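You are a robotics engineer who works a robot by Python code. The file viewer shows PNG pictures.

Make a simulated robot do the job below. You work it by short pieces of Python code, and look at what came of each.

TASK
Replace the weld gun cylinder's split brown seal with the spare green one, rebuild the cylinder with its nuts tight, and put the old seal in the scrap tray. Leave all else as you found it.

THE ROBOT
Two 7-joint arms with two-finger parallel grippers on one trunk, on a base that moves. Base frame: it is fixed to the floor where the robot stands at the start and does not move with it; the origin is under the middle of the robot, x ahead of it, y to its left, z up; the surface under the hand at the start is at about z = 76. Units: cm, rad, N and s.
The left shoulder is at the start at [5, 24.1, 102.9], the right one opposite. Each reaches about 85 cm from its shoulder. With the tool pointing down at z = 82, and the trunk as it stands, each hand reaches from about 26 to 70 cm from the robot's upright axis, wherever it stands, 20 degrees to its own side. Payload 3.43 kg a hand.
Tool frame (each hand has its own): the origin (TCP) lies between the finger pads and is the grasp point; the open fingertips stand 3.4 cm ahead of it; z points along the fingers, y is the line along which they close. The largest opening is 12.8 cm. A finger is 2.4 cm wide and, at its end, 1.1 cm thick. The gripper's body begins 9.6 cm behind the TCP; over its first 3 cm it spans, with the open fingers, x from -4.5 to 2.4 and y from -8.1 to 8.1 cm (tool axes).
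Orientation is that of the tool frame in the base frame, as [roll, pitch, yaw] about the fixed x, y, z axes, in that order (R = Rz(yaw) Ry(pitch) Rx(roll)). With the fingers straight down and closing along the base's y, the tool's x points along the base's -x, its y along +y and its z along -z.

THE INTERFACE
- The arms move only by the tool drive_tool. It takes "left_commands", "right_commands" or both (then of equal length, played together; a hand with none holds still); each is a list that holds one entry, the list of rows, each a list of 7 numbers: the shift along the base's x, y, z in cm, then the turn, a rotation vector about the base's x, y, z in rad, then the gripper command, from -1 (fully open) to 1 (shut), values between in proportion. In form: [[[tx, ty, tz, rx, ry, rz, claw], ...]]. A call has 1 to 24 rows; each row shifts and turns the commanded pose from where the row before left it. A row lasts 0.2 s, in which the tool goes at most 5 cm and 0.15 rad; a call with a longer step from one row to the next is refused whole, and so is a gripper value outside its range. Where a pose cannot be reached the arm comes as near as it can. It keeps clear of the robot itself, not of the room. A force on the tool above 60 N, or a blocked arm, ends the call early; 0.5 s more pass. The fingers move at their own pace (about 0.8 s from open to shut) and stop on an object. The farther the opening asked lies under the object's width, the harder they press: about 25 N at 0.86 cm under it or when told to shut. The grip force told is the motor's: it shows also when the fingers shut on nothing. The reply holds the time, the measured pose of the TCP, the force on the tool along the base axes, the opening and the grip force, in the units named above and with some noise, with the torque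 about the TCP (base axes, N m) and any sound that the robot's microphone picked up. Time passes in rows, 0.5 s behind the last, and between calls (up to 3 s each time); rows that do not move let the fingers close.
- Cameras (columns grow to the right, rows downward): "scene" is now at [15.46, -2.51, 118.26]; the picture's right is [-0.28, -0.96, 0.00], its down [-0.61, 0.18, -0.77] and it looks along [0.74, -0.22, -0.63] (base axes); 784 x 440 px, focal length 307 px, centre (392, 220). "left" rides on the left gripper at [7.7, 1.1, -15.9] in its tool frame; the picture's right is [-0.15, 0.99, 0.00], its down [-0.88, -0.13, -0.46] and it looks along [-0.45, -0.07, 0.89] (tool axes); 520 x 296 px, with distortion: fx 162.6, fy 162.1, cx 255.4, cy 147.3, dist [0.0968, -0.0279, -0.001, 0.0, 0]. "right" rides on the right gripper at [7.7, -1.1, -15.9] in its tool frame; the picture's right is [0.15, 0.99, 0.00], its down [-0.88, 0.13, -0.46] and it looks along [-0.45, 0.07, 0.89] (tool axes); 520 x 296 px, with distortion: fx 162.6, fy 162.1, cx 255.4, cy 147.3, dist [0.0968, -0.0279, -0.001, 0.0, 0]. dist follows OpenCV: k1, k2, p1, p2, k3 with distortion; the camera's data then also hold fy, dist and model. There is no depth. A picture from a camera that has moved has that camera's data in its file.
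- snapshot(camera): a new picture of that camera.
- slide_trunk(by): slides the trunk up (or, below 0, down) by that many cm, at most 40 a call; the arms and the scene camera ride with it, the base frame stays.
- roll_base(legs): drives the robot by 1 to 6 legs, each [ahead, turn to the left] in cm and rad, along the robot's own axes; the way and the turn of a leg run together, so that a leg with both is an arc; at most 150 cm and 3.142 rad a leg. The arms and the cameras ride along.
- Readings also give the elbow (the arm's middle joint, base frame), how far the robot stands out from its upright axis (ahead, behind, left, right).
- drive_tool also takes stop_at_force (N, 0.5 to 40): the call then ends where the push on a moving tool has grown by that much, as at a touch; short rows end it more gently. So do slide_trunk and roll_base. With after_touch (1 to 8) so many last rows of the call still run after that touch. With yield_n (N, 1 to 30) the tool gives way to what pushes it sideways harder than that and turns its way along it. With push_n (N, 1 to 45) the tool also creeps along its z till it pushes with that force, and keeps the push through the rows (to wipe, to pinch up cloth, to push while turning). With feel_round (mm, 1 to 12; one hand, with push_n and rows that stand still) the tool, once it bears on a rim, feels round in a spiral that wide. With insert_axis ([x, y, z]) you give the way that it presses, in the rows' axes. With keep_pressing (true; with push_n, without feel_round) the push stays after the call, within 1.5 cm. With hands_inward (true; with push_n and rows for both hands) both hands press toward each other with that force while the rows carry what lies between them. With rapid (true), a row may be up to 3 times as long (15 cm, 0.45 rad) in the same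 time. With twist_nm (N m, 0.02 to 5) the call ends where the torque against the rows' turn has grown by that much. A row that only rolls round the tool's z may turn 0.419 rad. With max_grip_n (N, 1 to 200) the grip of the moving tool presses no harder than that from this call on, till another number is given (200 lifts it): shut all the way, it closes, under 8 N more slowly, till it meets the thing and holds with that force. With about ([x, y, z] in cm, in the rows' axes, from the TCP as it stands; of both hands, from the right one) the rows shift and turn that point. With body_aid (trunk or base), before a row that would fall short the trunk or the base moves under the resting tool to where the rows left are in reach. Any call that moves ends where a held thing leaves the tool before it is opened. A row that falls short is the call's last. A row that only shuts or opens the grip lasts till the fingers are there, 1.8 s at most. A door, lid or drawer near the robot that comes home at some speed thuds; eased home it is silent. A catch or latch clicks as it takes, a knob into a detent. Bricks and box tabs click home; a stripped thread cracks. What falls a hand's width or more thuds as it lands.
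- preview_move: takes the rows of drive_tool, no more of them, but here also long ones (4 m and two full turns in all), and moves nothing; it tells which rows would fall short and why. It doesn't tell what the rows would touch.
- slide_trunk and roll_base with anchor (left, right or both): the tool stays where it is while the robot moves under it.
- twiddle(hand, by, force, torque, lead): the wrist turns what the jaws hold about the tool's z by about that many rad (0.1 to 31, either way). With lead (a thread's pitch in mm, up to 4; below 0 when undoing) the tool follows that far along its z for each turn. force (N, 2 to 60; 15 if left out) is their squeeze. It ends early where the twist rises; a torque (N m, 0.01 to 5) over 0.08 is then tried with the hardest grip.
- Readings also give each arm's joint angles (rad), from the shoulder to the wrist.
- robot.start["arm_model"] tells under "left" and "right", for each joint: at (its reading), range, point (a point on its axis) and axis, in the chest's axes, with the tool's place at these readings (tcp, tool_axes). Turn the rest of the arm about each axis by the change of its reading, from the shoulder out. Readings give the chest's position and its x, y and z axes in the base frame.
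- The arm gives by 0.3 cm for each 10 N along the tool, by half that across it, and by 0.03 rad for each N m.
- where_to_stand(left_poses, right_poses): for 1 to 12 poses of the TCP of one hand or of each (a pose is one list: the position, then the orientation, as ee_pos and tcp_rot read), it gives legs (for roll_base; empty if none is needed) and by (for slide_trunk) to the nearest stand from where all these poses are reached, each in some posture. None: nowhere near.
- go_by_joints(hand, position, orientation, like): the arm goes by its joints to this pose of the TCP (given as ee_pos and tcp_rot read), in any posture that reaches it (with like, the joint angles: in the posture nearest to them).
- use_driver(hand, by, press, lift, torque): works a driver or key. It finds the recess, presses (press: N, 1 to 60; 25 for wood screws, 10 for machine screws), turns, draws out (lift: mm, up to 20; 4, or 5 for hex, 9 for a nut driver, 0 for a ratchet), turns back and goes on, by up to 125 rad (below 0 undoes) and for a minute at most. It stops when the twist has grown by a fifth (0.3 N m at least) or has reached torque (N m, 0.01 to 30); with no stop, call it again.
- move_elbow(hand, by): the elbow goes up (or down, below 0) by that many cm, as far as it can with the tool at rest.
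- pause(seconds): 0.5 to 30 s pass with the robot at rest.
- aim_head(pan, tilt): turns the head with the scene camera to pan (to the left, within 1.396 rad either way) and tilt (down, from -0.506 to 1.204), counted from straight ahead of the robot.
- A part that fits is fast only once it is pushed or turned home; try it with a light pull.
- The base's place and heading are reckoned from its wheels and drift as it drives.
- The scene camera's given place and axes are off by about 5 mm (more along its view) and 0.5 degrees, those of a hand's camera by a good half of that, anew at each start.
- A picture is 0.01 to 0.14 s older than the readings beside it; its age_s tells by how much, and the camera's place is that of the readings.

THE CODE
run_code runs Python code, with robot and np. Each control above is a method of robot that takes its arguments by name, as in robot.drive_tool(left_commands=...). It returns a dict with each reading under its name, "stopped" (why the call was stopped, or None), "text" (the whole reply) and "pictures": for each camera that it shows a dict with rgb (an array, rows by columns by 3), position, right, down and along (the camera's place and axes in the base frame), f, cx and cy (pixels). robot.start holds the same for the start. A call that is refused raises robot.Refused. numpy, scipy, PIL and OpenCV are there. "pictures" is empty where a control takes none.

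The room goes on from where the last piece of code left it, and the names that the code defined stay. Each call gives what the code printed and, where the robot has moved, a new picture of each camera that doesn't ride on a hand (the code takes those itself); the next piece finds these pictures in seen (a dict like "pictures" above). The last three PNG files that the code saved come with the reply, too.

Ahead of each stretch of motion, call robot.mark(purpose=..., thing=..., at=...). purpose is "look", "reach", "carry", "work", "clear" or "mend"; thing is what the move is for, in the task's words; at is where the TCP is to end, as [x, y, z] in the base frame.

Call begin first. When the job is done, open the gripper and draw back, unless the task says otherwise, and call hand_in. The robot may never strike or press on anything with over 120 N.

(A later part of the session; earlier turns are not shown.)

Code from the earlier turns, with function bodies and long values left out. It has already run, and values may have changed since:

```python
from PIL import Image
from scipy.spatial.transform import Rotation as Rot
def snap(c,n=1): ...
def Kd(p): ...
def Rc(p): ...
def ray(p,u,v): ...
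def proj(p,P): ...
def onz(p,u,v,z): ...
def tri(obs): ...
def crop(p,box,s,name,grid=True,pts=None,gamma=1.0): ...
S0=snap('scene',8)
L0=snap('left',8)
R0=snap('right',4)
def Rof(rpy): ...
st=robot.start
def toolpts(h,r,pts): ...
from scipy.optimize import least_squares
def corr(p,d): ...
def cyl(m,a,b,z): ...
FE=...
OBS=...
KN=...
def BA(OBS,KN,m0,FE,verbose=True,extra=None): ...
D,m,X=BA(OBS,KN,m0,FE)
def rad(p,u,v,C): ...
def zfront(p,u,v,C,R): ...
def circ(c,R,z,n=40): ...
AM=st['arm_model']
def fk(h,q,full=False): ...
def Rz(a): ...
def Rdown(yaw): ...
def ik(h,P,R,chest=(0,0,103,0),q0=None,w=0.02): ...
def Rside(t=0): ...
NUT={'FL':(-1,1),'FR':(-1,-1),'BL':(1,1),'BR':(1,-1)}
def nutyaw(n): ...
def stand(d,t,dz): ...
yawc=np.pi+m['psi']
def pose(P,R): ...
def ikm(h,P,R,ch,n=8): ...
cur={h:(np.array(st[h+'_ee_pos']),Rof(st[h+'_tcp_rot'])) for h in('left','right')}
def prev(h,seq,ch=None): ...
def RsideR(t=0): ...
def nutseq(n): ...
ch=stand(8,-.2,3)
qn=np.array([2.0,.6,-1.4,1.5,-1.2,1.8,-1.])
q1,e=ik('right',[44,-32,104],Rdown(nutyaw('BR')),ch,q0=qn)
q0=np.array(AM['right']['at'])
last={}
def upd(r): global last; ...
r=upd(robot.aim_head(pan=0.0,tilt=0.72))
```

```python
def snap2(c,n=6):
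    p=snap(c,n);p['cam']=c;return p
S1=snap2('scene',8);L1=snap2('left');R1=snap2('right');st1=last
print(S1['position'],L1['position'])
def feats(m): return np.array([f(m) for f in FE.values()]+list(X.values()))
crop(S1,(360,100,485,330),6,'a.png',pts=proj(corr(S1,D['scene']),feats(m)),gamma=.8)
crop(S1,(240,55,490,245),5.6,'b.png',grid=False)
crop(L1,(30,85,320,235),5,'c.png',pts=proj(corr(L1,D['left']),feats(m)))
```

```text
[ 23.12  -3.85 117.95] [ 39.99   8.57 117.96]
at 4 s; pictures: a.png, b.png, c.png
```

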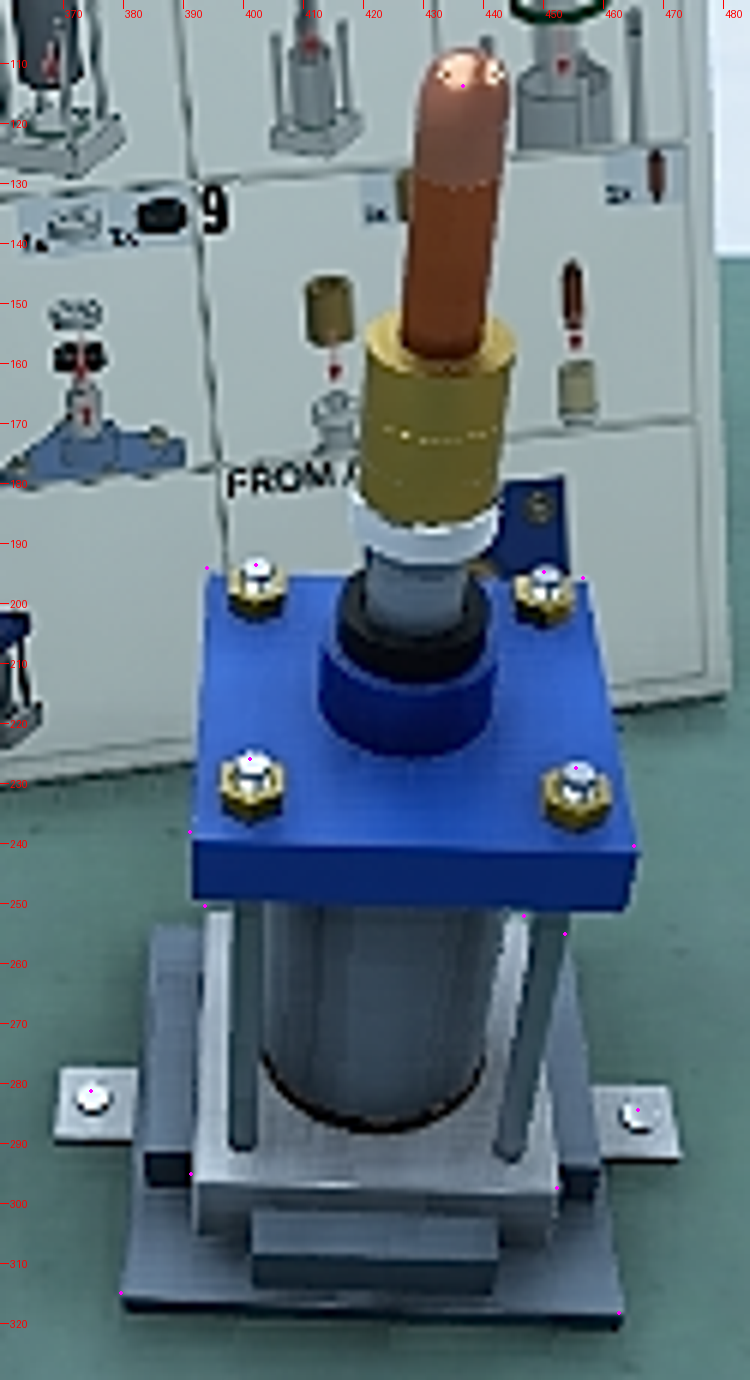

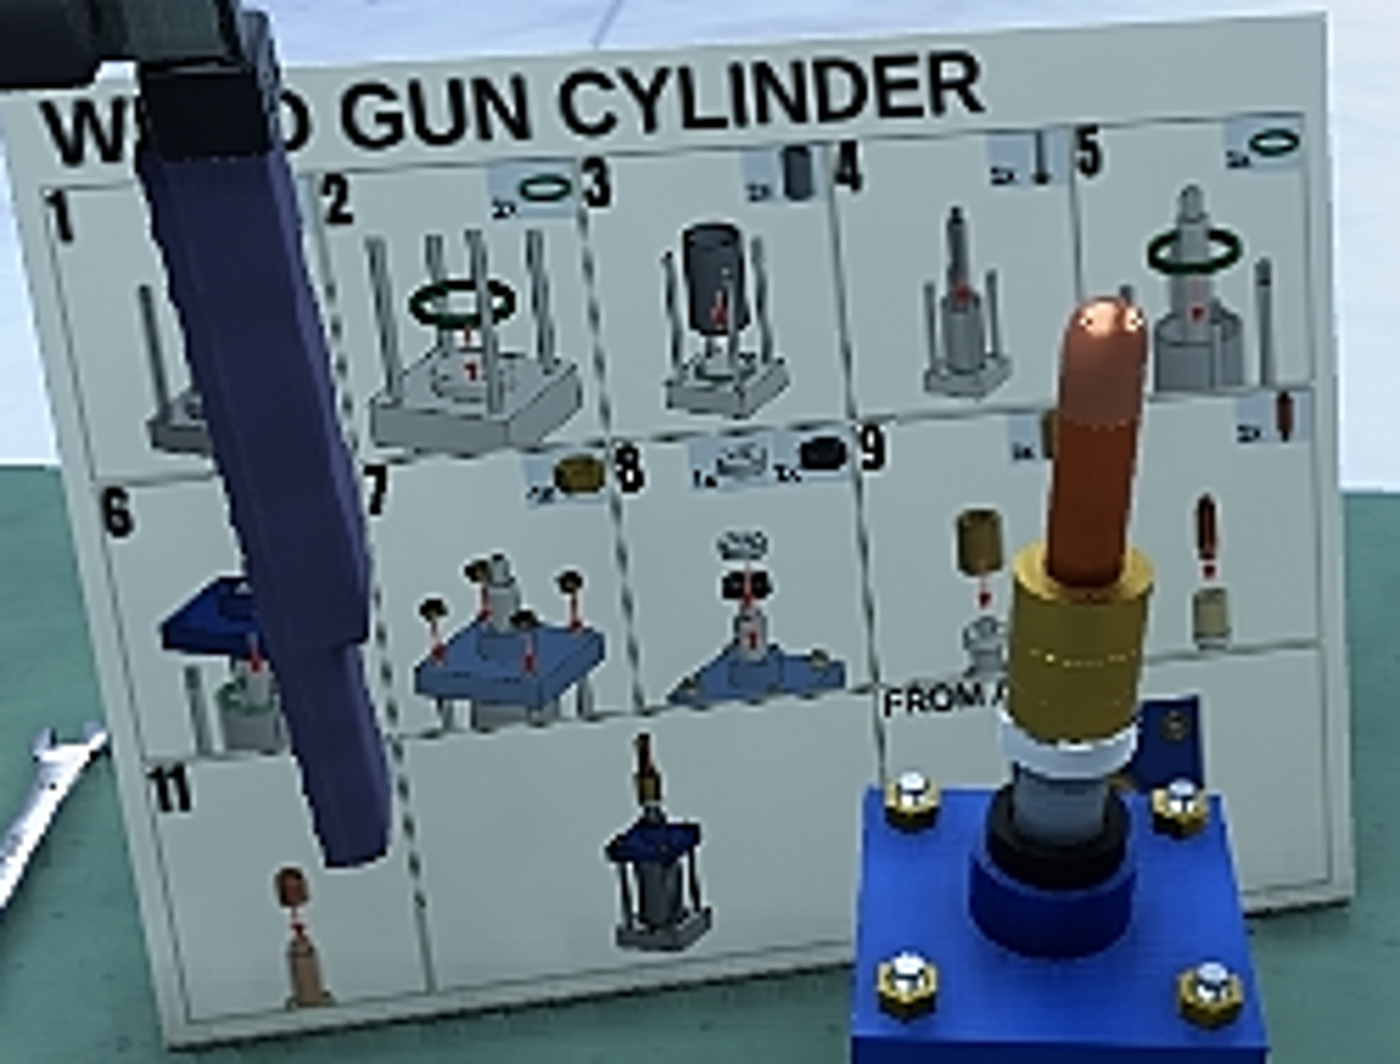

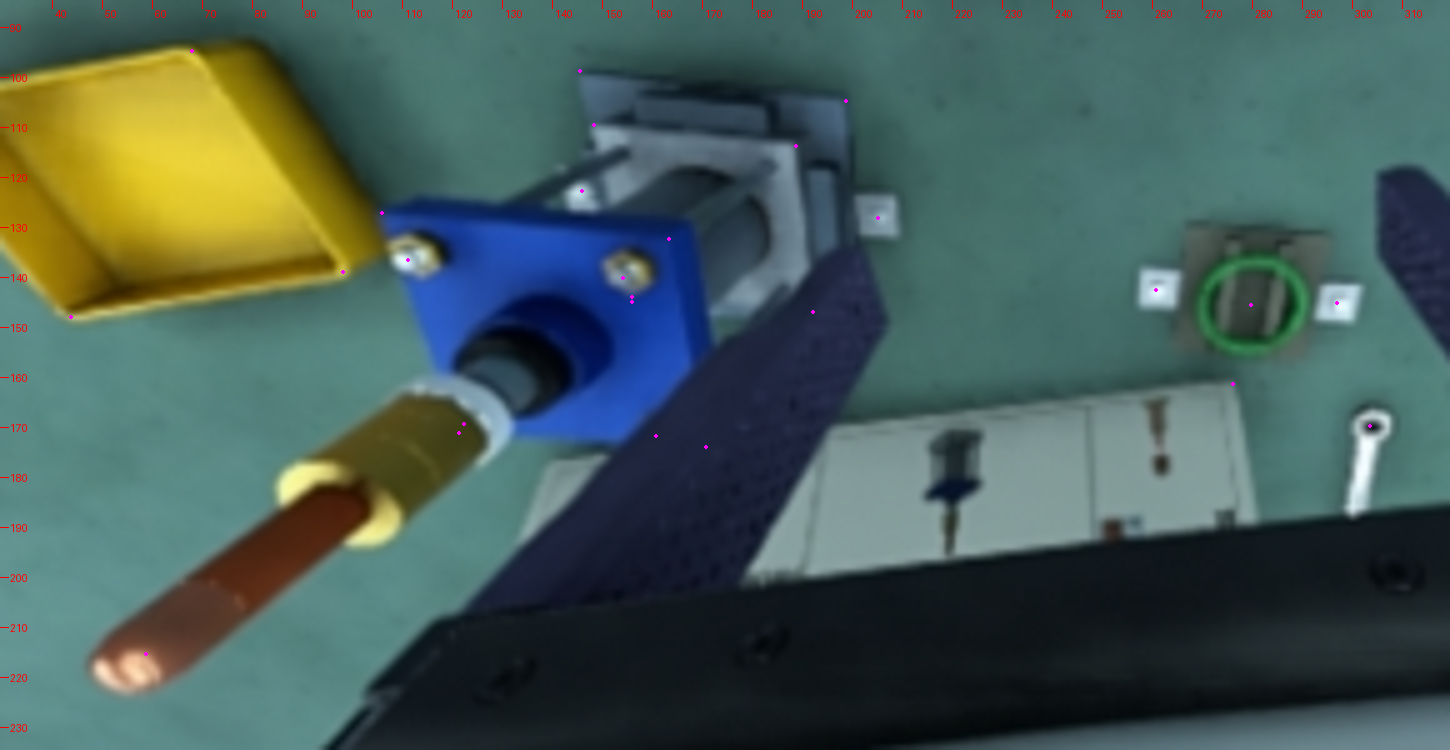

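```python
ims=[crop(S1,b,24,None) for b in [(388,186,416,212),(436,186,464,212),(387,219,415,245),(442,219,470,245)]]
W=Image.new('RGB',(28*24*2,26*24*2))
for i,im in enumerate(ims): W.paste(im,((i%2)*28*24,(i//2)*26*24))
W.save('a.png')
crop(S1,(215,238,305,295),14,'b.png')
crop(R1,(170,90,410,210),5.5,'c.png',pts=proj(corr(R1,D['right']),feats(m)))
```

```text
at 4 s; pictures: a.png, b.png, c.png
```

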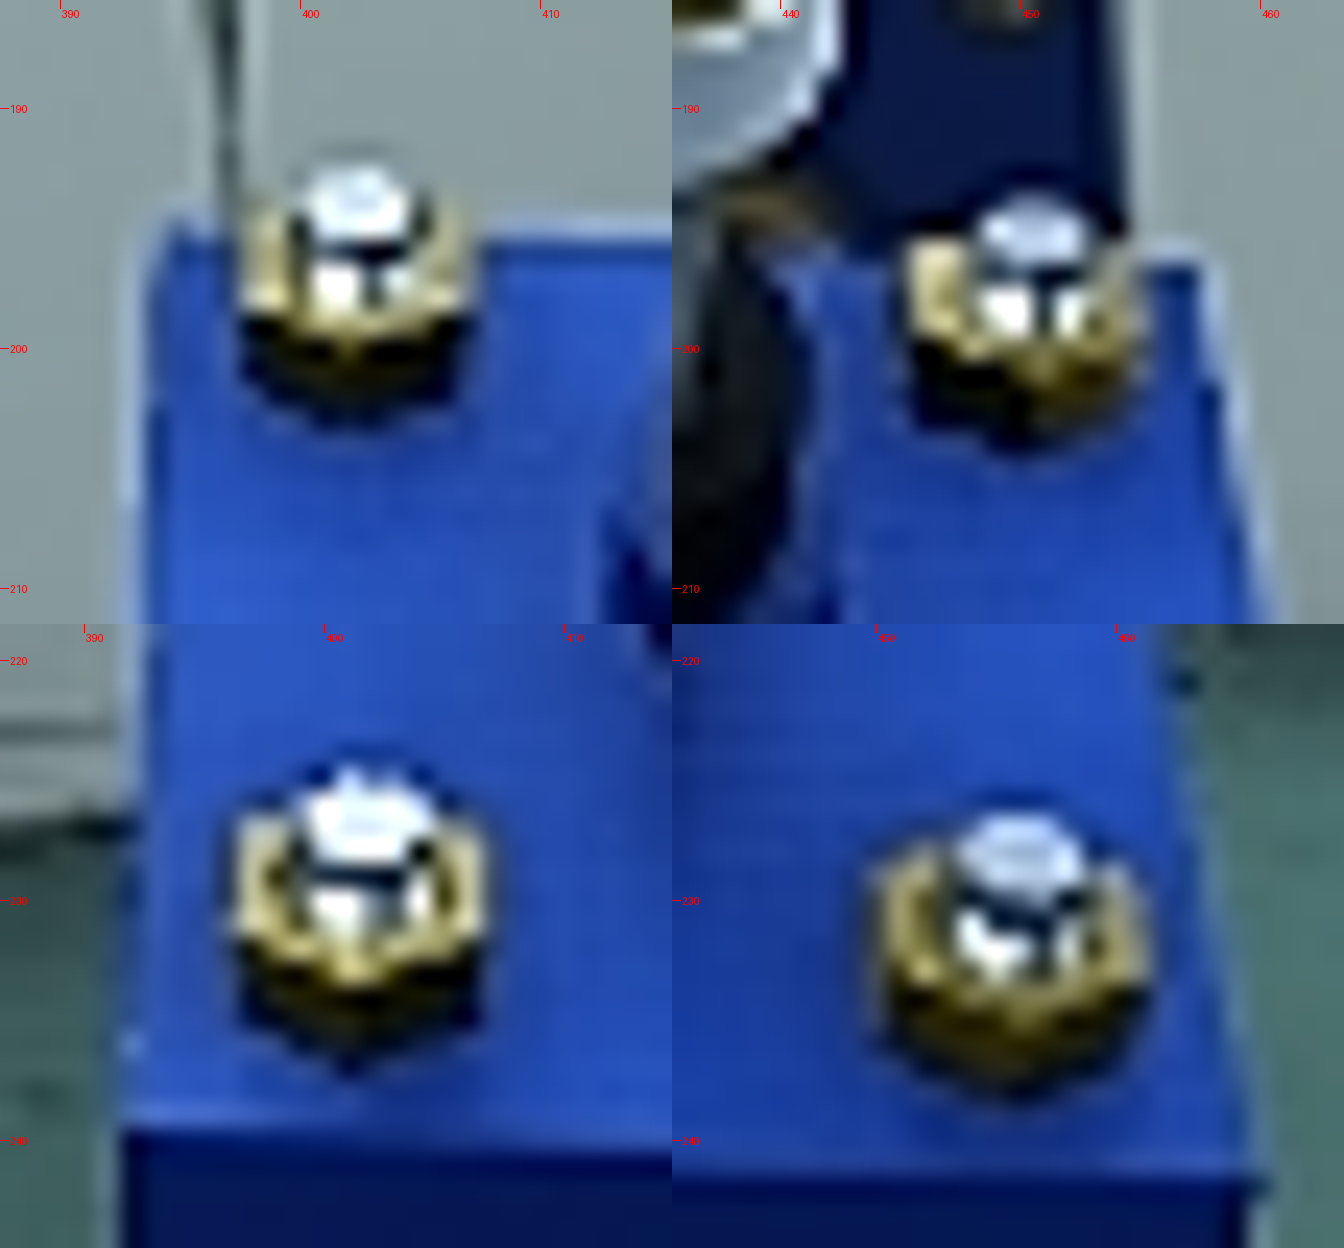

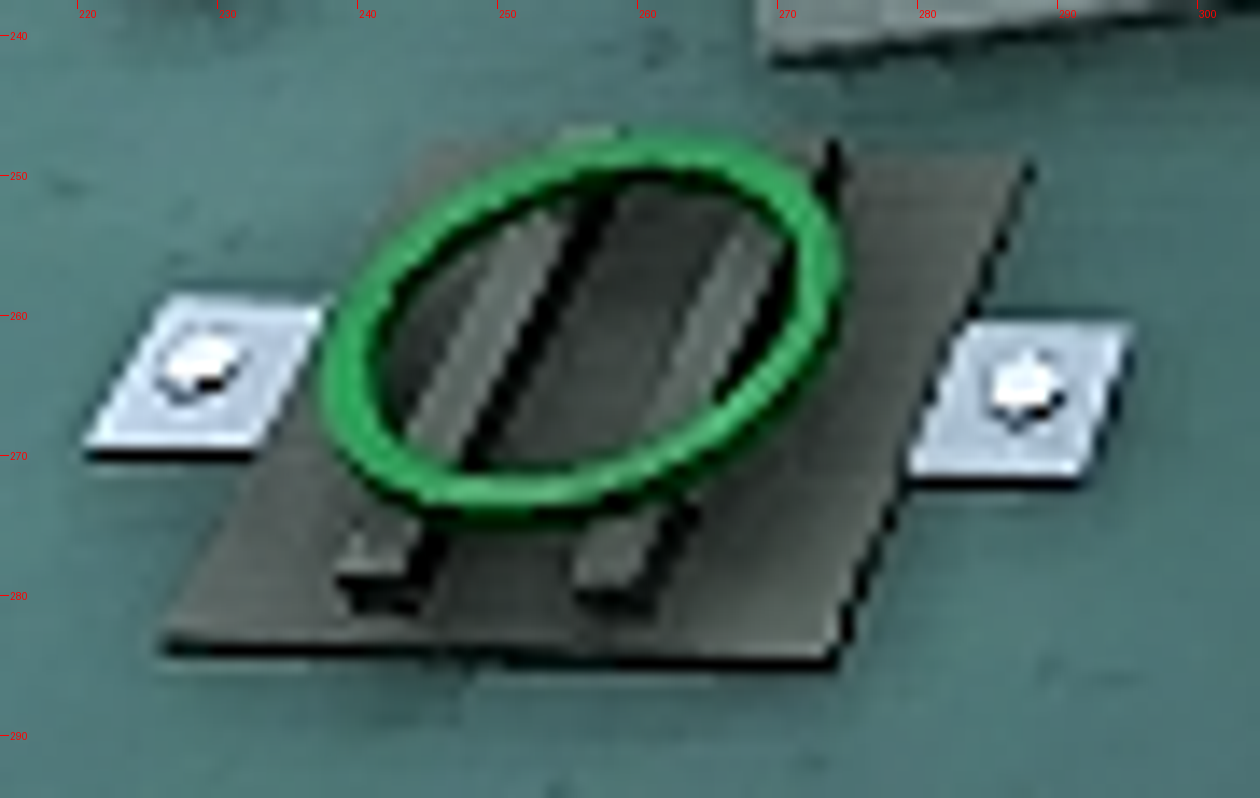

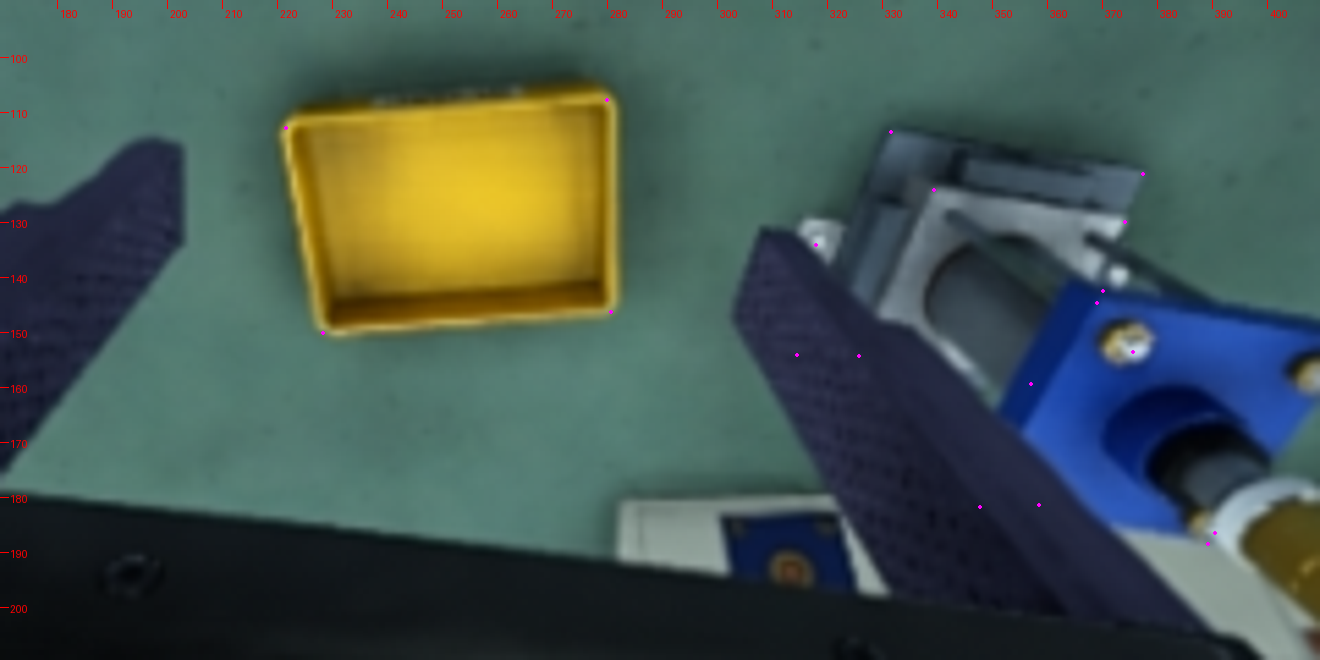

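```python
for p in (S0,L0,R0): p['old']=True
def drift(p,d):
    q=dict(p);R=Rz(d[2]);q['position']=R@p['position']+[d[0],d[1],0]
    for k in('right','down','along'): q[k]=R@p[k]
    return q
def BA(OBS,KN,m0,FE,verbose=True,extra=None):
    free=sorted({o[1] for o in OBS if o[1] not in FE})
    X0=[tri([(p,u,v) for p,n,u,v,s in OBS if n==f])[0] for f in free]
    keys=list(m0); cams=['scene','left','right']
    x0=np.r_[np.zeros(21),[m0[k] for k in keys],np.ravel(X0)]
    def unpack(x):
        D={c:x[6*i:6*i+6] for i,c in enumerate(cams)};D['drift']=x[18:21]; m=dict(zip(keys,x[21:21+len(keys)]))
        return D,m,dict(zip(free,x[21+len(keys):].reshape(-1,3)))
    def res(x):
        D,m,X=unpack(x); out=[]; cc={}
        def C(p,dr):
            k=(id(p),dr)
            if k not in cc:
                q=corr(p,D[p['cam']]); cc[k]=drift(q,D['drift']) if dr and p.get('old') else q
            return cc[k]
        for p,n,u,v,s in OBS: out+=list((proj(C(p,True),FE[n](m) if n in FE else X[n])[0]-[u,v])/s)
        for p,P,u,v,s in KN: out+=list((proj(C(p,False),P)[0]-[u,v])/s)
        out+=list(D['scene']/[.5,.5,.8,.01,.01,.01])
        for c in cams[1:]: out+=list(D[c]/[.25,.25,.35,.005,.005,.005])
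        out+=list(D['drift']/[.3,.3,.01])
        if extra: out+=list(extra(m,X))
        return np.array(out)
    r=least_squares(res,x0,loss='soft_l1',f_scale=1.5,x_scale='jac'); D,m,X=unpack(r.x)
    sd=np.sqrt(np.diag(np.linalg.pinv(r.jac.T@r.jac)))
    if verbose:
        for c in cams: print(c,D[c][:3],np.degrees(D[c][3:]))
        print('drift',D['drift'][:2],np.degrees(D['drift'][2]))
        print({k:(round(float(v),3),round(float(sd[21+i]),3)) for i,(k,v) in enumerate(m.items())}); print(X)
        e=r.fun[:2*(len(OBS)+len(KN))].reshape(-1,2); print('rms',np.sqrt((e**2).mean()))
        for o,ee in zip(OBS+KN,e):
            if np.abs(ee).max()>1.8: print(o[0]['cam'],o[1],ee*o[4])
    return D,m,X
OBS+=[(S1,'sBL',402.3,194,.4),(S1,'sBR',450.4,195.3,.4),(S1,'sFL',401.8,226.7,.4),(S1,'sFR',456,228.2,.4),
(S1,'capFL',391.5,239.4,.4),(S1,'capFR',466,241.6,.4),(S1,'capBL',393.8,195.2,.5),(S1,'capBR',457.5,196.3,.5),
(S1,'bFL',391.7,296.3,.5),(S1,'bFR',452.5,298.6,.5),(S1,'bBL',393.5,251,.7),(S1,'pFL',379.6,315.7,.5),(S1,'pFR',463.5,318.7,.5),(S1,'dome',436.8,115.3,.7),
(S1,'boltL',374.8,282,.5),(S1,'boltR',465.8,285,.5),(S1,'b2L',228.7,263,.5),(S1,'b2R',287.7,264.8,.5),(S1,'ring',256,260.8,.5),(S1,'card',269.3,241.7,.7),
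(R1,'pFR',331.3,112.7,.6),(R1,'pFL',377.3,120.3,.6),(R1,'bFR',338.7,123.5,.6),(R1,'bFL',374.3,129,.7),(R1,'sFR',375.8,152.5,.7),(R1,'boltR',318,133,.7),(R1,'boltL',373,139.5,.7),
(R1,'tFL',280.3,107,.8),(R1,'tFR',221.5,112,.8),(R1,'tBL',280.7,146,.8),(R1,'tBR',228,149.7,.8),
(L1,'pFR',145.5,98.7,.6),(L1,'pFL',199.3,104,.6),(L1,'bFR',148,109.5,.5),(L1,'bFL',189,113.2,.5),(L1,'boltL',205.5,127.8,.6),(L1,'b2L',297.2,145.2,.6),(L1,'b2R',261.3,142.3,.6),(L1,'ring',280,145.5,.5),(L1,'sFL',154,139.3,.7),(L1,'sFR',111,136,.7)]
D,m,X=BA(OBS,KN,m,FE)
```

```text
scene [-0.14  0.79 -0.57] [0.43 0.   0.06]
left [ 0.09 -0.14 -0.24] [-0.36  0.07 -0.14]
right [ 0.06  0.03 -0.05] [-0.08 -0.02 -0.09]
drift [-0.11  0.03] -0.01388969337475779
{'cx': (51.257, 0.108), 'cy': (-14.099, 0.063), 'psi': (-0.239, 0.004), 'h': (4.484, 0.022), 's': (3.295, 0.021), 'zc': (91.164, 0.119), 'zs': (92.198, 0.115), 'zb': (79.303, 0.173), 'zt': (104.868, 0.093), 'zp': (76.702, 0.192), 'hp': (6.173, 0.042), 'hpx': (6.204, 0.062)}
{'b2L': array([61.63, 17.15, 76.91]), 'b2R': array([59.29,  7.23, 76.82]), 'boltL': array([52.57, -6.79, 77.16]), 'boltR': array([ 49.41, -21.29,  76.67]), 'card': array([66.12, 10.9 , 76.53]), 'ring': array([60.59, 12.33, 77.61]), 'span': array([69.77, 18.62, 77.43]), 'tBL': array([ 51.11, -32.03,  79.65]), 'tBR': array([ 51.69, -46.62,  79.23]), 'tFL': array([ 40.6 , -32.29,  79.48]), 'tFR': array([ 41.02, -46.74,  79.44])}
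rms 0.5008169904074447
left capFL [-1.66 -0.24]
right boltL [-1.29  1.85]
at 4 s; pictures: none, as the robot has not moved
```

```python
from scipy.spatial.transform import Slerp
from scipy.interpolate import PchipInterpolator
e1=np.array([np.cos(m['psi']),np.sin(m['psi']),0]);e2=np.array([-e1[1],e1[0],0])
cmd={h:(cur[h][0].copy(),cur[h][1].copy()) for h in cur}; grip={'left':-1.,'right':-1.}
def G(gap): return float(np.clip(1-2*gap/12.8,-1,1))
def yawof(R): return np.degrees(np.arctan2(R[1,0],R[0,0]))%360
def tilt(R): return np.degrees(R[:2,2])
LOG=[]
def show(h,r=None):
    r=r or last; P,R=cur[h]
    print(f"t{r['time_s']} {h[0]} P{P} dP{P-cmd[h][0]} yaw{yawof(R):.1f} tl{tilt(R)} F{r[h+'_force']} M{r[h+'_moment']} gap{r[h+'_finger_gap']} gf{r[h+'_grip_force']}",('STOP:'+str(r['stopped'])) if r['stopped'] else '', {k:v for k,v in r.items() if k not in st and k!='pictures'} or '')
def play(rows,quiet=False,sync=False,**kw):
    # rows: dict hand->list of rows
    n=len(next(iter(rows.values())))
    chunks=[(0,n)] if n<=24 else [(i,min(i+24,n)) for i in range(0,n,24)]
    for a,b in chunks:
        r=upd(robot.drive_tool(**{h+'_commands':[[[float(x) for x in row] for row in rows[h][a:b]]] for h in rows},**kw)); LOG.append(r['text'])
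        for h in rows:
            P,R=cmd[h]
            for row in rows[h][a:b]: P=P+np.array(row[:3]);R=Rot.from_rotvec(row[3:6]).as_matrix()@R
            cmd[h]=(P,R); grip[h]=rows[h][b-1][6]
            if r['stopped'] or sync: cmd[h]=(cur[h][0].copy(),cur[h][1].copy())
        if r['stopped']: break
    if not quiet:
        for h in rows: show(h,r)
    return r
def path(h,wps,v=3.5,w=.14,n=None,start=None):
    # wps: list of (P,R or None,grip or None); smooth path through them
    P0,R0=start or cmd[h]; Ps=[np.array(P0)];Rs=[R0];gs=[grip[h]]
    for P,R,g in wps:
        Ps.append(np.array(P,float));Rs.append(Rs[-1] if R is None else R);gs.append(gs[-1] if g is None else g)
    s=[0]
    for i in range(1,len(Ps)):
        s.append(s[-1]+max(np.linalg.norm(Ps[i]-Ps[i-1])/v,Rot.from_matrix(Rs[i]@Rs[i-1].T).magnitude()/w,.7))
    s=np.array(s);fp=PchipInterpolator(s,np.array(Ps));fr=Slerp(s,Rot.from_matrix(np.array(Rs)))
    N=n or int(np.ceil(s[-1]+1.5))
    while True:
        k=np.arange(N)+.5; wt=np.minimum(1,np.minimum(k,N-k)/1.5); t=np.r_[0,np.cumsum(wt)]/wt.sum()*s[-1]; t[-1]=s[-1];t=np.minimum(t,s[-1])
        P=fp(t);R=fr(t);dP=np.diff(P,axis=0);dR=(R[1:]*R[:-1].inv()).as_rotvec()
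        if np.linalg.norm(dP,axis=1).max()<4.9 and np.linalg.norm(dR,axis=1).max()<.149: break
        N+=1
    g=np.interp(t[1:],s,gs)
    return [list(dP[i])+list(dR[i])+[g[i]] for i in range(N)]
def still(h,n,g=None): return [[0,0,0,0,0,0,grip[h] if g is None else g] for _ in range(n)]
def go(h,wps,v=3.5,w=.14,hold=0,**kw):
    rows=path(h,wps,v,w); rows+=still(h,hold,rows[-1][6])
    return play({h:rows},**kw)
def nutP(n,z): return cyl(m,NUT[n][0]*m['s'],NUT[n][1]*m['s'],z)
def nutR(n,th): return Rdown(nutyaw(n)+np.radians(th))
P=nutP('FL',97.6)
rows=path('left',[([48.2,-1,100.5],Rdown(np.radians(235)),G(2.6)),(P,nutR('FL',-15),G(2.6))])
print(len(rows),robot.preview_move(left_commands=[[[float(x) for x in r] for r in rows]])['text'])
robot.mark(purpose='reach',thing='front left nut',at=[float(x) for x in nutP('FL',94.7)])
r=play({'left':rows+still('left',2,G(2.6))}); print(r['text'])
L2=snap2('left');S2=snap2('scene');st2=last
crop(L2,(160,60,360,210),7,'a.png',pts=proj(corr(L2,D['left']),np.r_[feats(m),toolpts('left',last,[[0,0,3.4],[1.2,1.3,3.4],[1.2,-1.3,3.4]])]))
crop(S2,(340,120,490,260),8,'b.png',pts=proj(corr(S2,D['scene']),toolpts('left',last,[[sx*1.2,sy*t,3.4] for sx in(-1,1) for sy in(-1,1) for t in(1.3,2.4)])))
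```

```text
15 every row is in reach
t7.5 l P[ 48.86 -10.13  97.73] dP[ 0.02 -0.01  0.13] yaw286.4 tl[0.02 0.06] F[-0.7, -0.1, 0.9] M[-0.04, 0.02, 0.03] gap2.61 gf0.2  {'left_mean force': [0.13, 0.23, -0.15], 'right_mean force': [-0.4, 0.46, -0.34], "left joints allow a turn about the tool's z of": [3.316, -3.316]}
time_s: 7.5
left_ee_pos: [48.86, -10.13, 97.73]
left_tcp_rot: [-3.141, 0.001, -1.284]
left_force: [-0.7, -0.1, 0.9]
left_mean force: [0.13, 0.23, -0.15]
left_moment: [-0.04, 0.02, 0.03]
left_finger_gap: 2.61
left_grip_force: 0.2
left_joint angles: [2.208, 0.14, -1.806, 1.442, -0.929, 1.541, 0.131]
left_elbow: [42.6, 19.26, 121.25]
right_ee_pos: [38.7, -38.32, 103.55]
right_tcp_rot: [-3.14, 0.0, 2.938]
right_force: [1.3, 0.7, -0.6]
right_mean force: [-0.4, 0.46, -0.34]
right_moment: [-0.06, 0.02, -0.01]
right_finger_gap: 12.81
right_grip_force: 0.0
right_joint angles: [-0.295, 2.286, 0.7, 1.791, -0.838, 1.67, -2.519]
right_elbow: [10.54, -48.9, 122.66]
left joints allow a turn about the tool's z of: [3.316, -3.316]
trunk travel left (down, up): [-20.0, 20.1]
robot x, y, heading: [7.66, -0.97, -0.205]
stands out: [49.0, 28.0, 32.8, 54.1]
chest position: [7.71, -0.71, 102.9]
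chest axes: [[0.9801, -0.1986, 0.0], [0.1986, 0.9801, 0.0], [0.0, 0.0, 1.0]]
head pan, tilt: [0.0, 0.721]
at 8 s; pictures: scene, a.png, b.png
```

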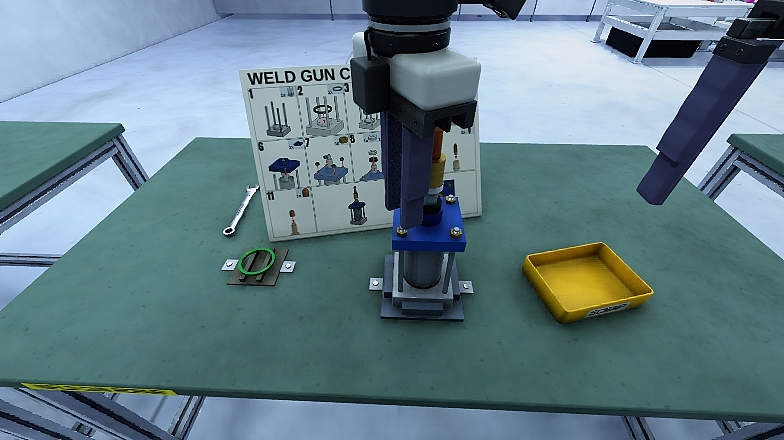

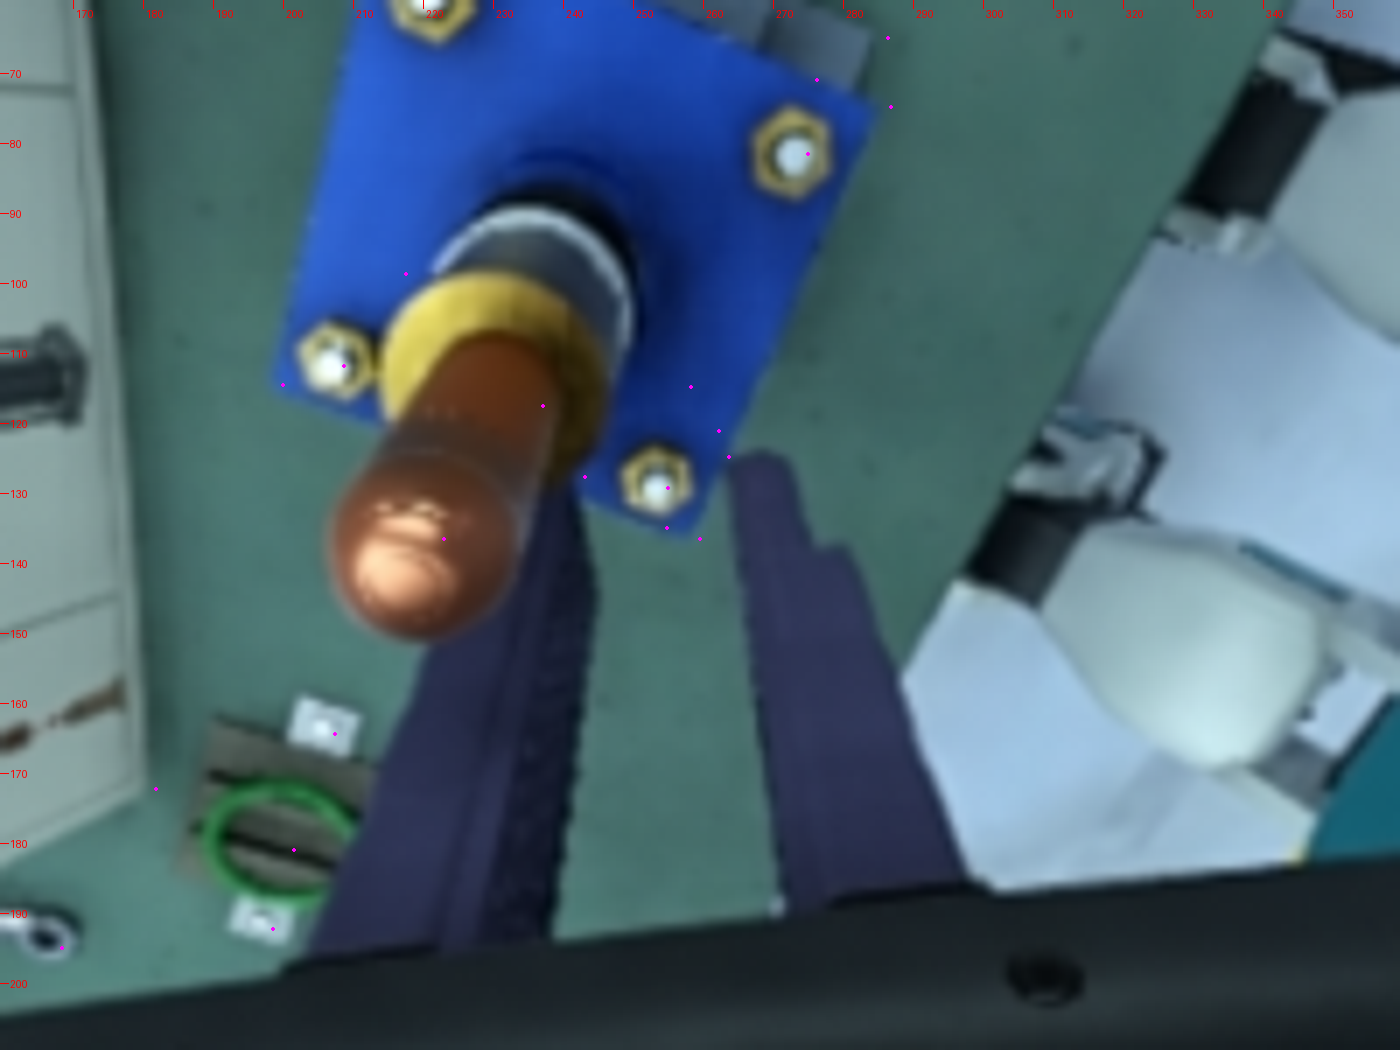

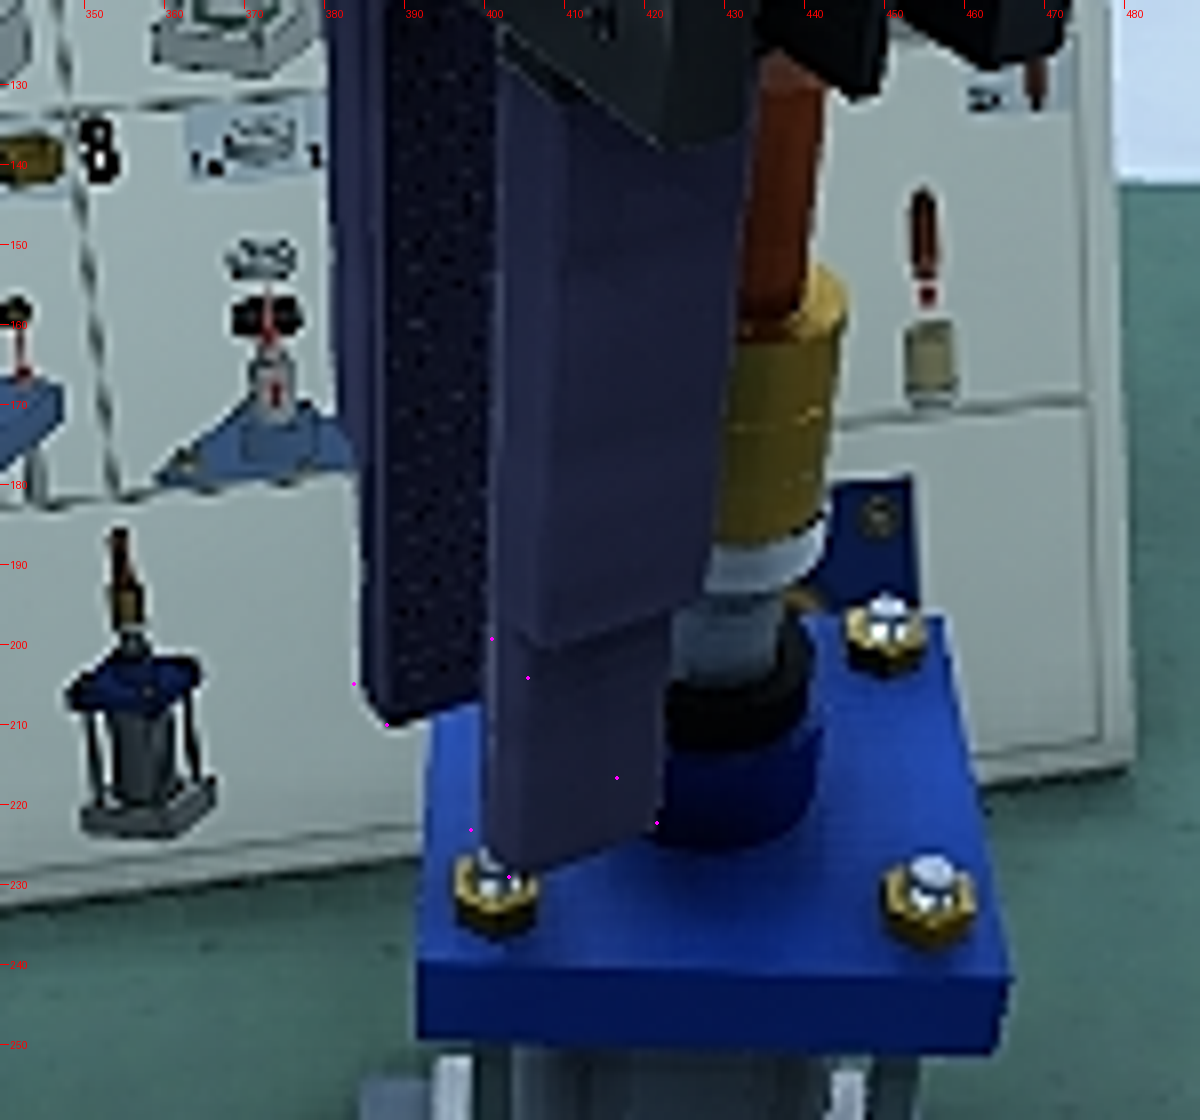

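```python
OBS=[o for o in OBS if not(o[0] is R1 and o[1]=='boltL') and not (o[0] is L0 and o[1]=='capFL')]
OBS+=[(L2,'sFL',253.4,129.3,.3),(L2,'sFR',272.9,81.7,.3),(L2,'sBL',206.7,111.5,.3),(L2,'capFL',257.8,136.2,.4),(L2,'capFR',284.7,75.3,.4),(L2,'capBL',198,115.3,.4),(L2,'dome',219.7,137.7,1.),
(L2,'b2R',205.8,163.3,.5),(L2,'b2L',197,191,.6),(L2,'ring',199.3,180,.6),(L2,'span',166.3,193.3,.6),(L2,'card',179.5,172.5,.8)]
KN+=[(L2,toolpts('left',st2,[[1.15,1.305+.55,3.4]])[0],267.9,124.2,.7),(S2,toolpts('left',st2,[[-1.15,2.35,3.4]])[0],403.5,229.3,.8),(S2,toolpts('left',st2,[[1.15,2.35,3.4]])[0],421.3,223,.8),(S2,toolpts('left',st2,[[-1.15,-1.305,3.4]])[0],388,210.2,.8)]
D,m,X=BA(OBS,KN,m,FE)
crop(L2,(235,110,285,150),22,'a.png',pts=proj(corr(L2,D['left']),np.r_[feats(m),toolpts('left',last,[[0,0,3.4],[1.2,1.3,3.4],[1.2,2.4,3.4]]),circ(nutP('FL',0),.75,m['zc']+.65,6)]))
print(nutP('FL',0),onz(corr(L2,D['left']),253.4,129.3,m['zs']))
```

```text
scene [-0.17  0.69 -0.54] [0.56 0.02 0.06]
left [ 0.19 -0.24 -0.3 ] [-0.1  -0.02 -0.14]
right [ 0.07  0.05 -0.05] [-0.05  0.04 -0.06]
drift [-0.11  0.05] -0.03006007764597531
{'cx': (51.367, 0.038), 'cy': (-14.067, 0.033), 'psi': (-0.24, 0.003), 'h': (4.489, 0.017), 's': (3.306, 0.015), 'zc': (91.11, 0.066), 'zs': (92.133, 0.063), 'zb': (79.175, 0.105), 'zt': (104.841, 0.072), 'zp': (76.542, 0.126), 'hp': (6.193, 0.039), 'hpx': (6.197, 0.058)}
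{'b2L': array([62.  , 17.39, 76.54]), 'b2R': array([59.65,  7.38, 76.44]), 'boltL': array([53.07, -6.84, 76.53]), 'boltR': array([ 49.52, -21.28,  76.53]), 'card': array([66.57, 11.11, 76.18]), 'ring': array([61.03, 12.54, 77.18]), 'span': array([70.53, 18.97, 76.81]), 'tBL': array([ 51.24, -32.05,  79.5 ]), 'tBR': array([ 51.84, -46.7 ,  79.06]), 'tFL': array([ 40.71, -32.31,  79.32]), 'tFR': array([ 41.13, -46.83,  79.25])}
rms 0.48775542617462986
left capBL [ 0.3  -0.89]
[ 48.94 -10.07   0.  ] [ 48.92 -10.06  92.13]
at 8 s; pictures: a.png
```

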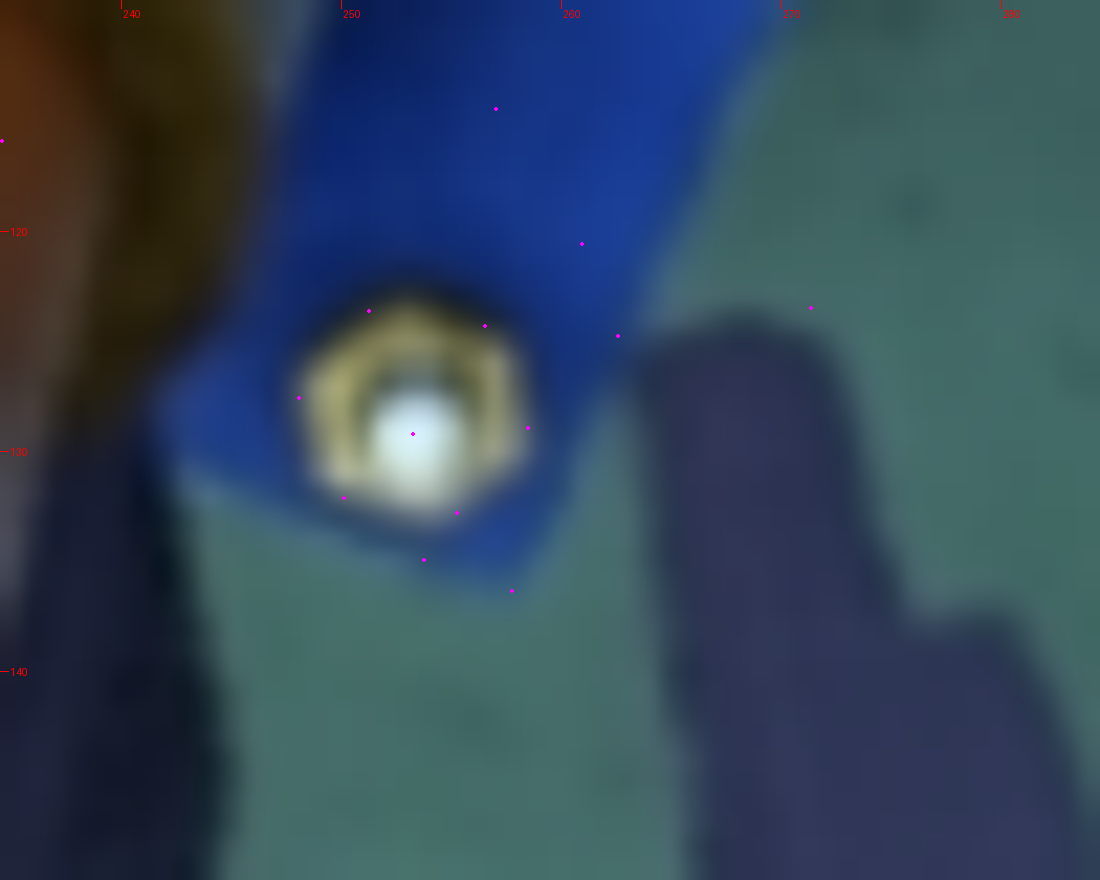

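```python
e1=np.array([np.cos(m['psi']),np.sin(m['psi']),0]);e2=np.array([-e1[1],e1[0],0])
def mF(h): return np.array(last.get(h+'_mean force',last[h+'_force']))
def show(h,r=None):
    r=r or last; P,R=cur[h]
    ex={k:v for k,v in r.items() if k not in st and k!='pictures' and 'mean force' not in k and 'joints allow' not in k}
    print(f"t{r['time_s']} {h[0]} P{P} dP{P-cmd[h][0]} yaw{yawof(R):.1f} dy{(yawof(R)-yawof(cmd[h][1])+180)%360-180:.1f} tl{tilt(R)} F{r.get(h+'_mean force',r[h+'_force'])} M{r[h+'_moment']} gap{r[h+'_finger_gap']} gf{r[h+'_grip_force']}",('STOP:'+str(r['stopped'])) if r['stopped'] else '', ex or '')
rows=path('left',[(nutP('FL',94.85),nutR('FL',-15),G(2.4))],v=1.0)
rows+=[[0,0,-.06,0,0,0,G(2.4)]]*11
r=play({'left':rows},stop_at_force=3);print(r['text'][:900])
```

```text
t11.2 l P[ 48.95 -10.13  94.68] dP[0. 0. 0.] yaw286.4 dy0.0 tl[0.02 0.06] F[-0.5, 1.5, 0.3] M[0.01, 0.01, 0.01] gap2.41 gf0.1 STOP:stopped in row 15 (left hand): the force on the tool changed by as much as was asked; the commanded pose now lies on the row's line, as far along as the tool got {'stopped in row 15 (left hand)': "the force on the tool changed by as much as was asked; the commanded pose now lies on the row's line, as far along as the tool got"}
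time_s: 11.2
left_ee_pos: [48.95, -10.13, 94.68]
left_tcp_rot: [-3.141, 0.001, -1.285]
left_force: [-0.5, 1.5, 0.3]
left_moment: [0.01, 0.01, 0.01]
left_finger_gap: 2.41
left_grip_force: 0.1
left_joint angles: [2.166, 0.148, -1.833, 1.494, -0.97, 1.48, 0.154]
left_elbow: [43.18, 19.32, 119.62]
right_ee_pos: [38.69, -38.33, 103.54]
right_tcp_rot: [-3.141, 0.0, 2.938]
right_force: [-0.4, 0.1, 0.0]
right_moment: [0.02, 0.03, -0.02]
right_finger_gap: 12.81
right_grip_force: 0.2
right_joint angles: [-0.295, 2.286, 0.7, 1.791, -0.838, 1.67, -2.519]
right_elbow: [10.54, -48.9, 122.66]
left joints allow a turn about the tool's z of: [3.316, -3.316]
trunk travel left (down, up): [-20.0, 20.1]
robot x, y, heading: [7.66, -0.97, -0.205]
stands out: [49.1, 28.0, 33.0, 54.1]
chest position: [7.71, -0.71, 102.89]
chest axes: [[0.9801, -0.1986, 0.0], [0.1986, 0.9801, 0.0], [0.0, 0.0, 1.0]]
head pan, ti
at 11 s; pictures: scene
```

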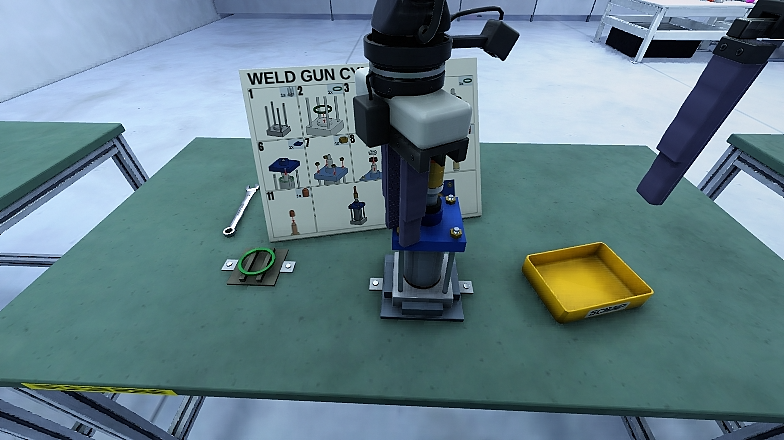

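```python
robot.mark(purpose='work',thing='front left nut',at=[float(x) for x in cur['left'][0]])
r=play({'left':still('left',5,1.0)})
def Ftool(h): return cur[h][1].T@mF(h)
print(Ftool('left'))
L3=snap2('left',3)
crop(L3,(180,70,340,190),8,'a.png')
```

```text
t12.8 l P[ 48.9  -10.15  94.68] dP[-0.05 -0.02  0.  ] yaw286.4 dy0.0 tl[-0.05  0.05] F[-0.96, -0.18, 0.32] M[-0.02, 0.06, 0.05] gap1.21 gf25.6  
[-0.1   0.97 -0.32]
at 13 s; pictures: scene, a.png
```

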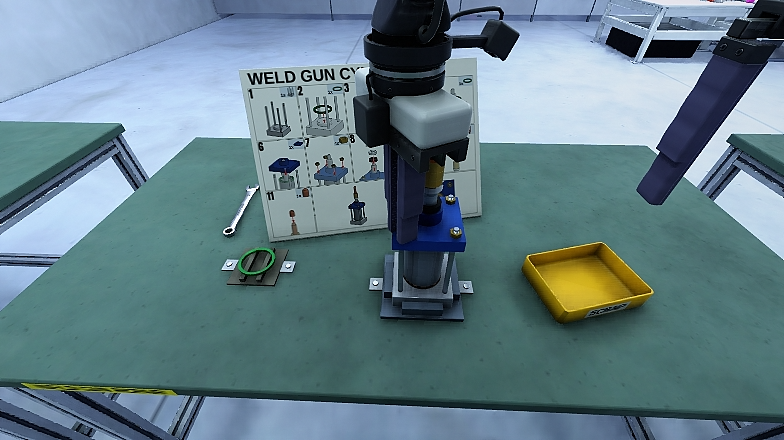

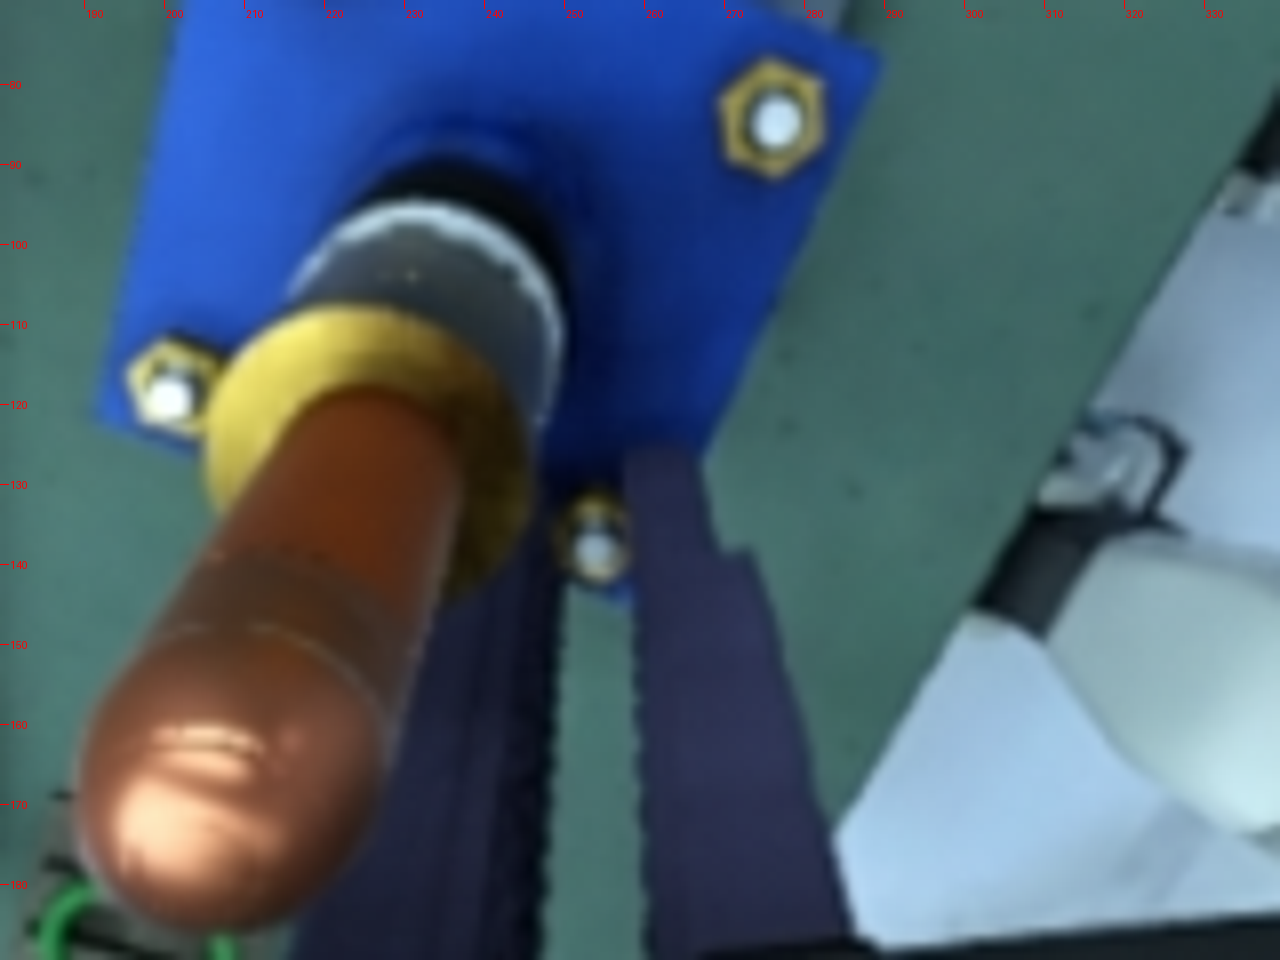

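```python
for i in range(3):
    r=play({'left':[[0,0,0,0,0,.04,1.]]*2})
L3=snap2('left',3)
crop(L3,(215,110,290,160),14,'a.png',gamma=.7)
```

```text
t13.5 l P[ 48.9  -10.13  94.68] dP[-0.05  0.    0.  ] yaw290.3 dy-0.6 tl[-0.16  0.  ] F[-0.8, 0.2, 0.6] M[-0.01, 0.04, -0.27] gap1.24 gf24.4  
t14.2 l P[ 48.83 -10.11  94.62] dP[-0.12  0.02 -0.06] yaw295.1 dy-0.4 tl[ 0.21 -0.09] F[0.3, -0.3, -0.1] M[-0.01, -0.06, -0.2] gap1.31 gf25.2  
t14.8 l P[ 48.83 -10.09  94.62] dP[-0.12  0.04 -0.06] yaw299.6 dy-0.5 tl[0.   0.07] F[-0.1, -0.4, 0.0] M[-0.01, 0.0, -0.22] gap1.34 gf24.4
at 15 s; pictures: scene, a.png
```

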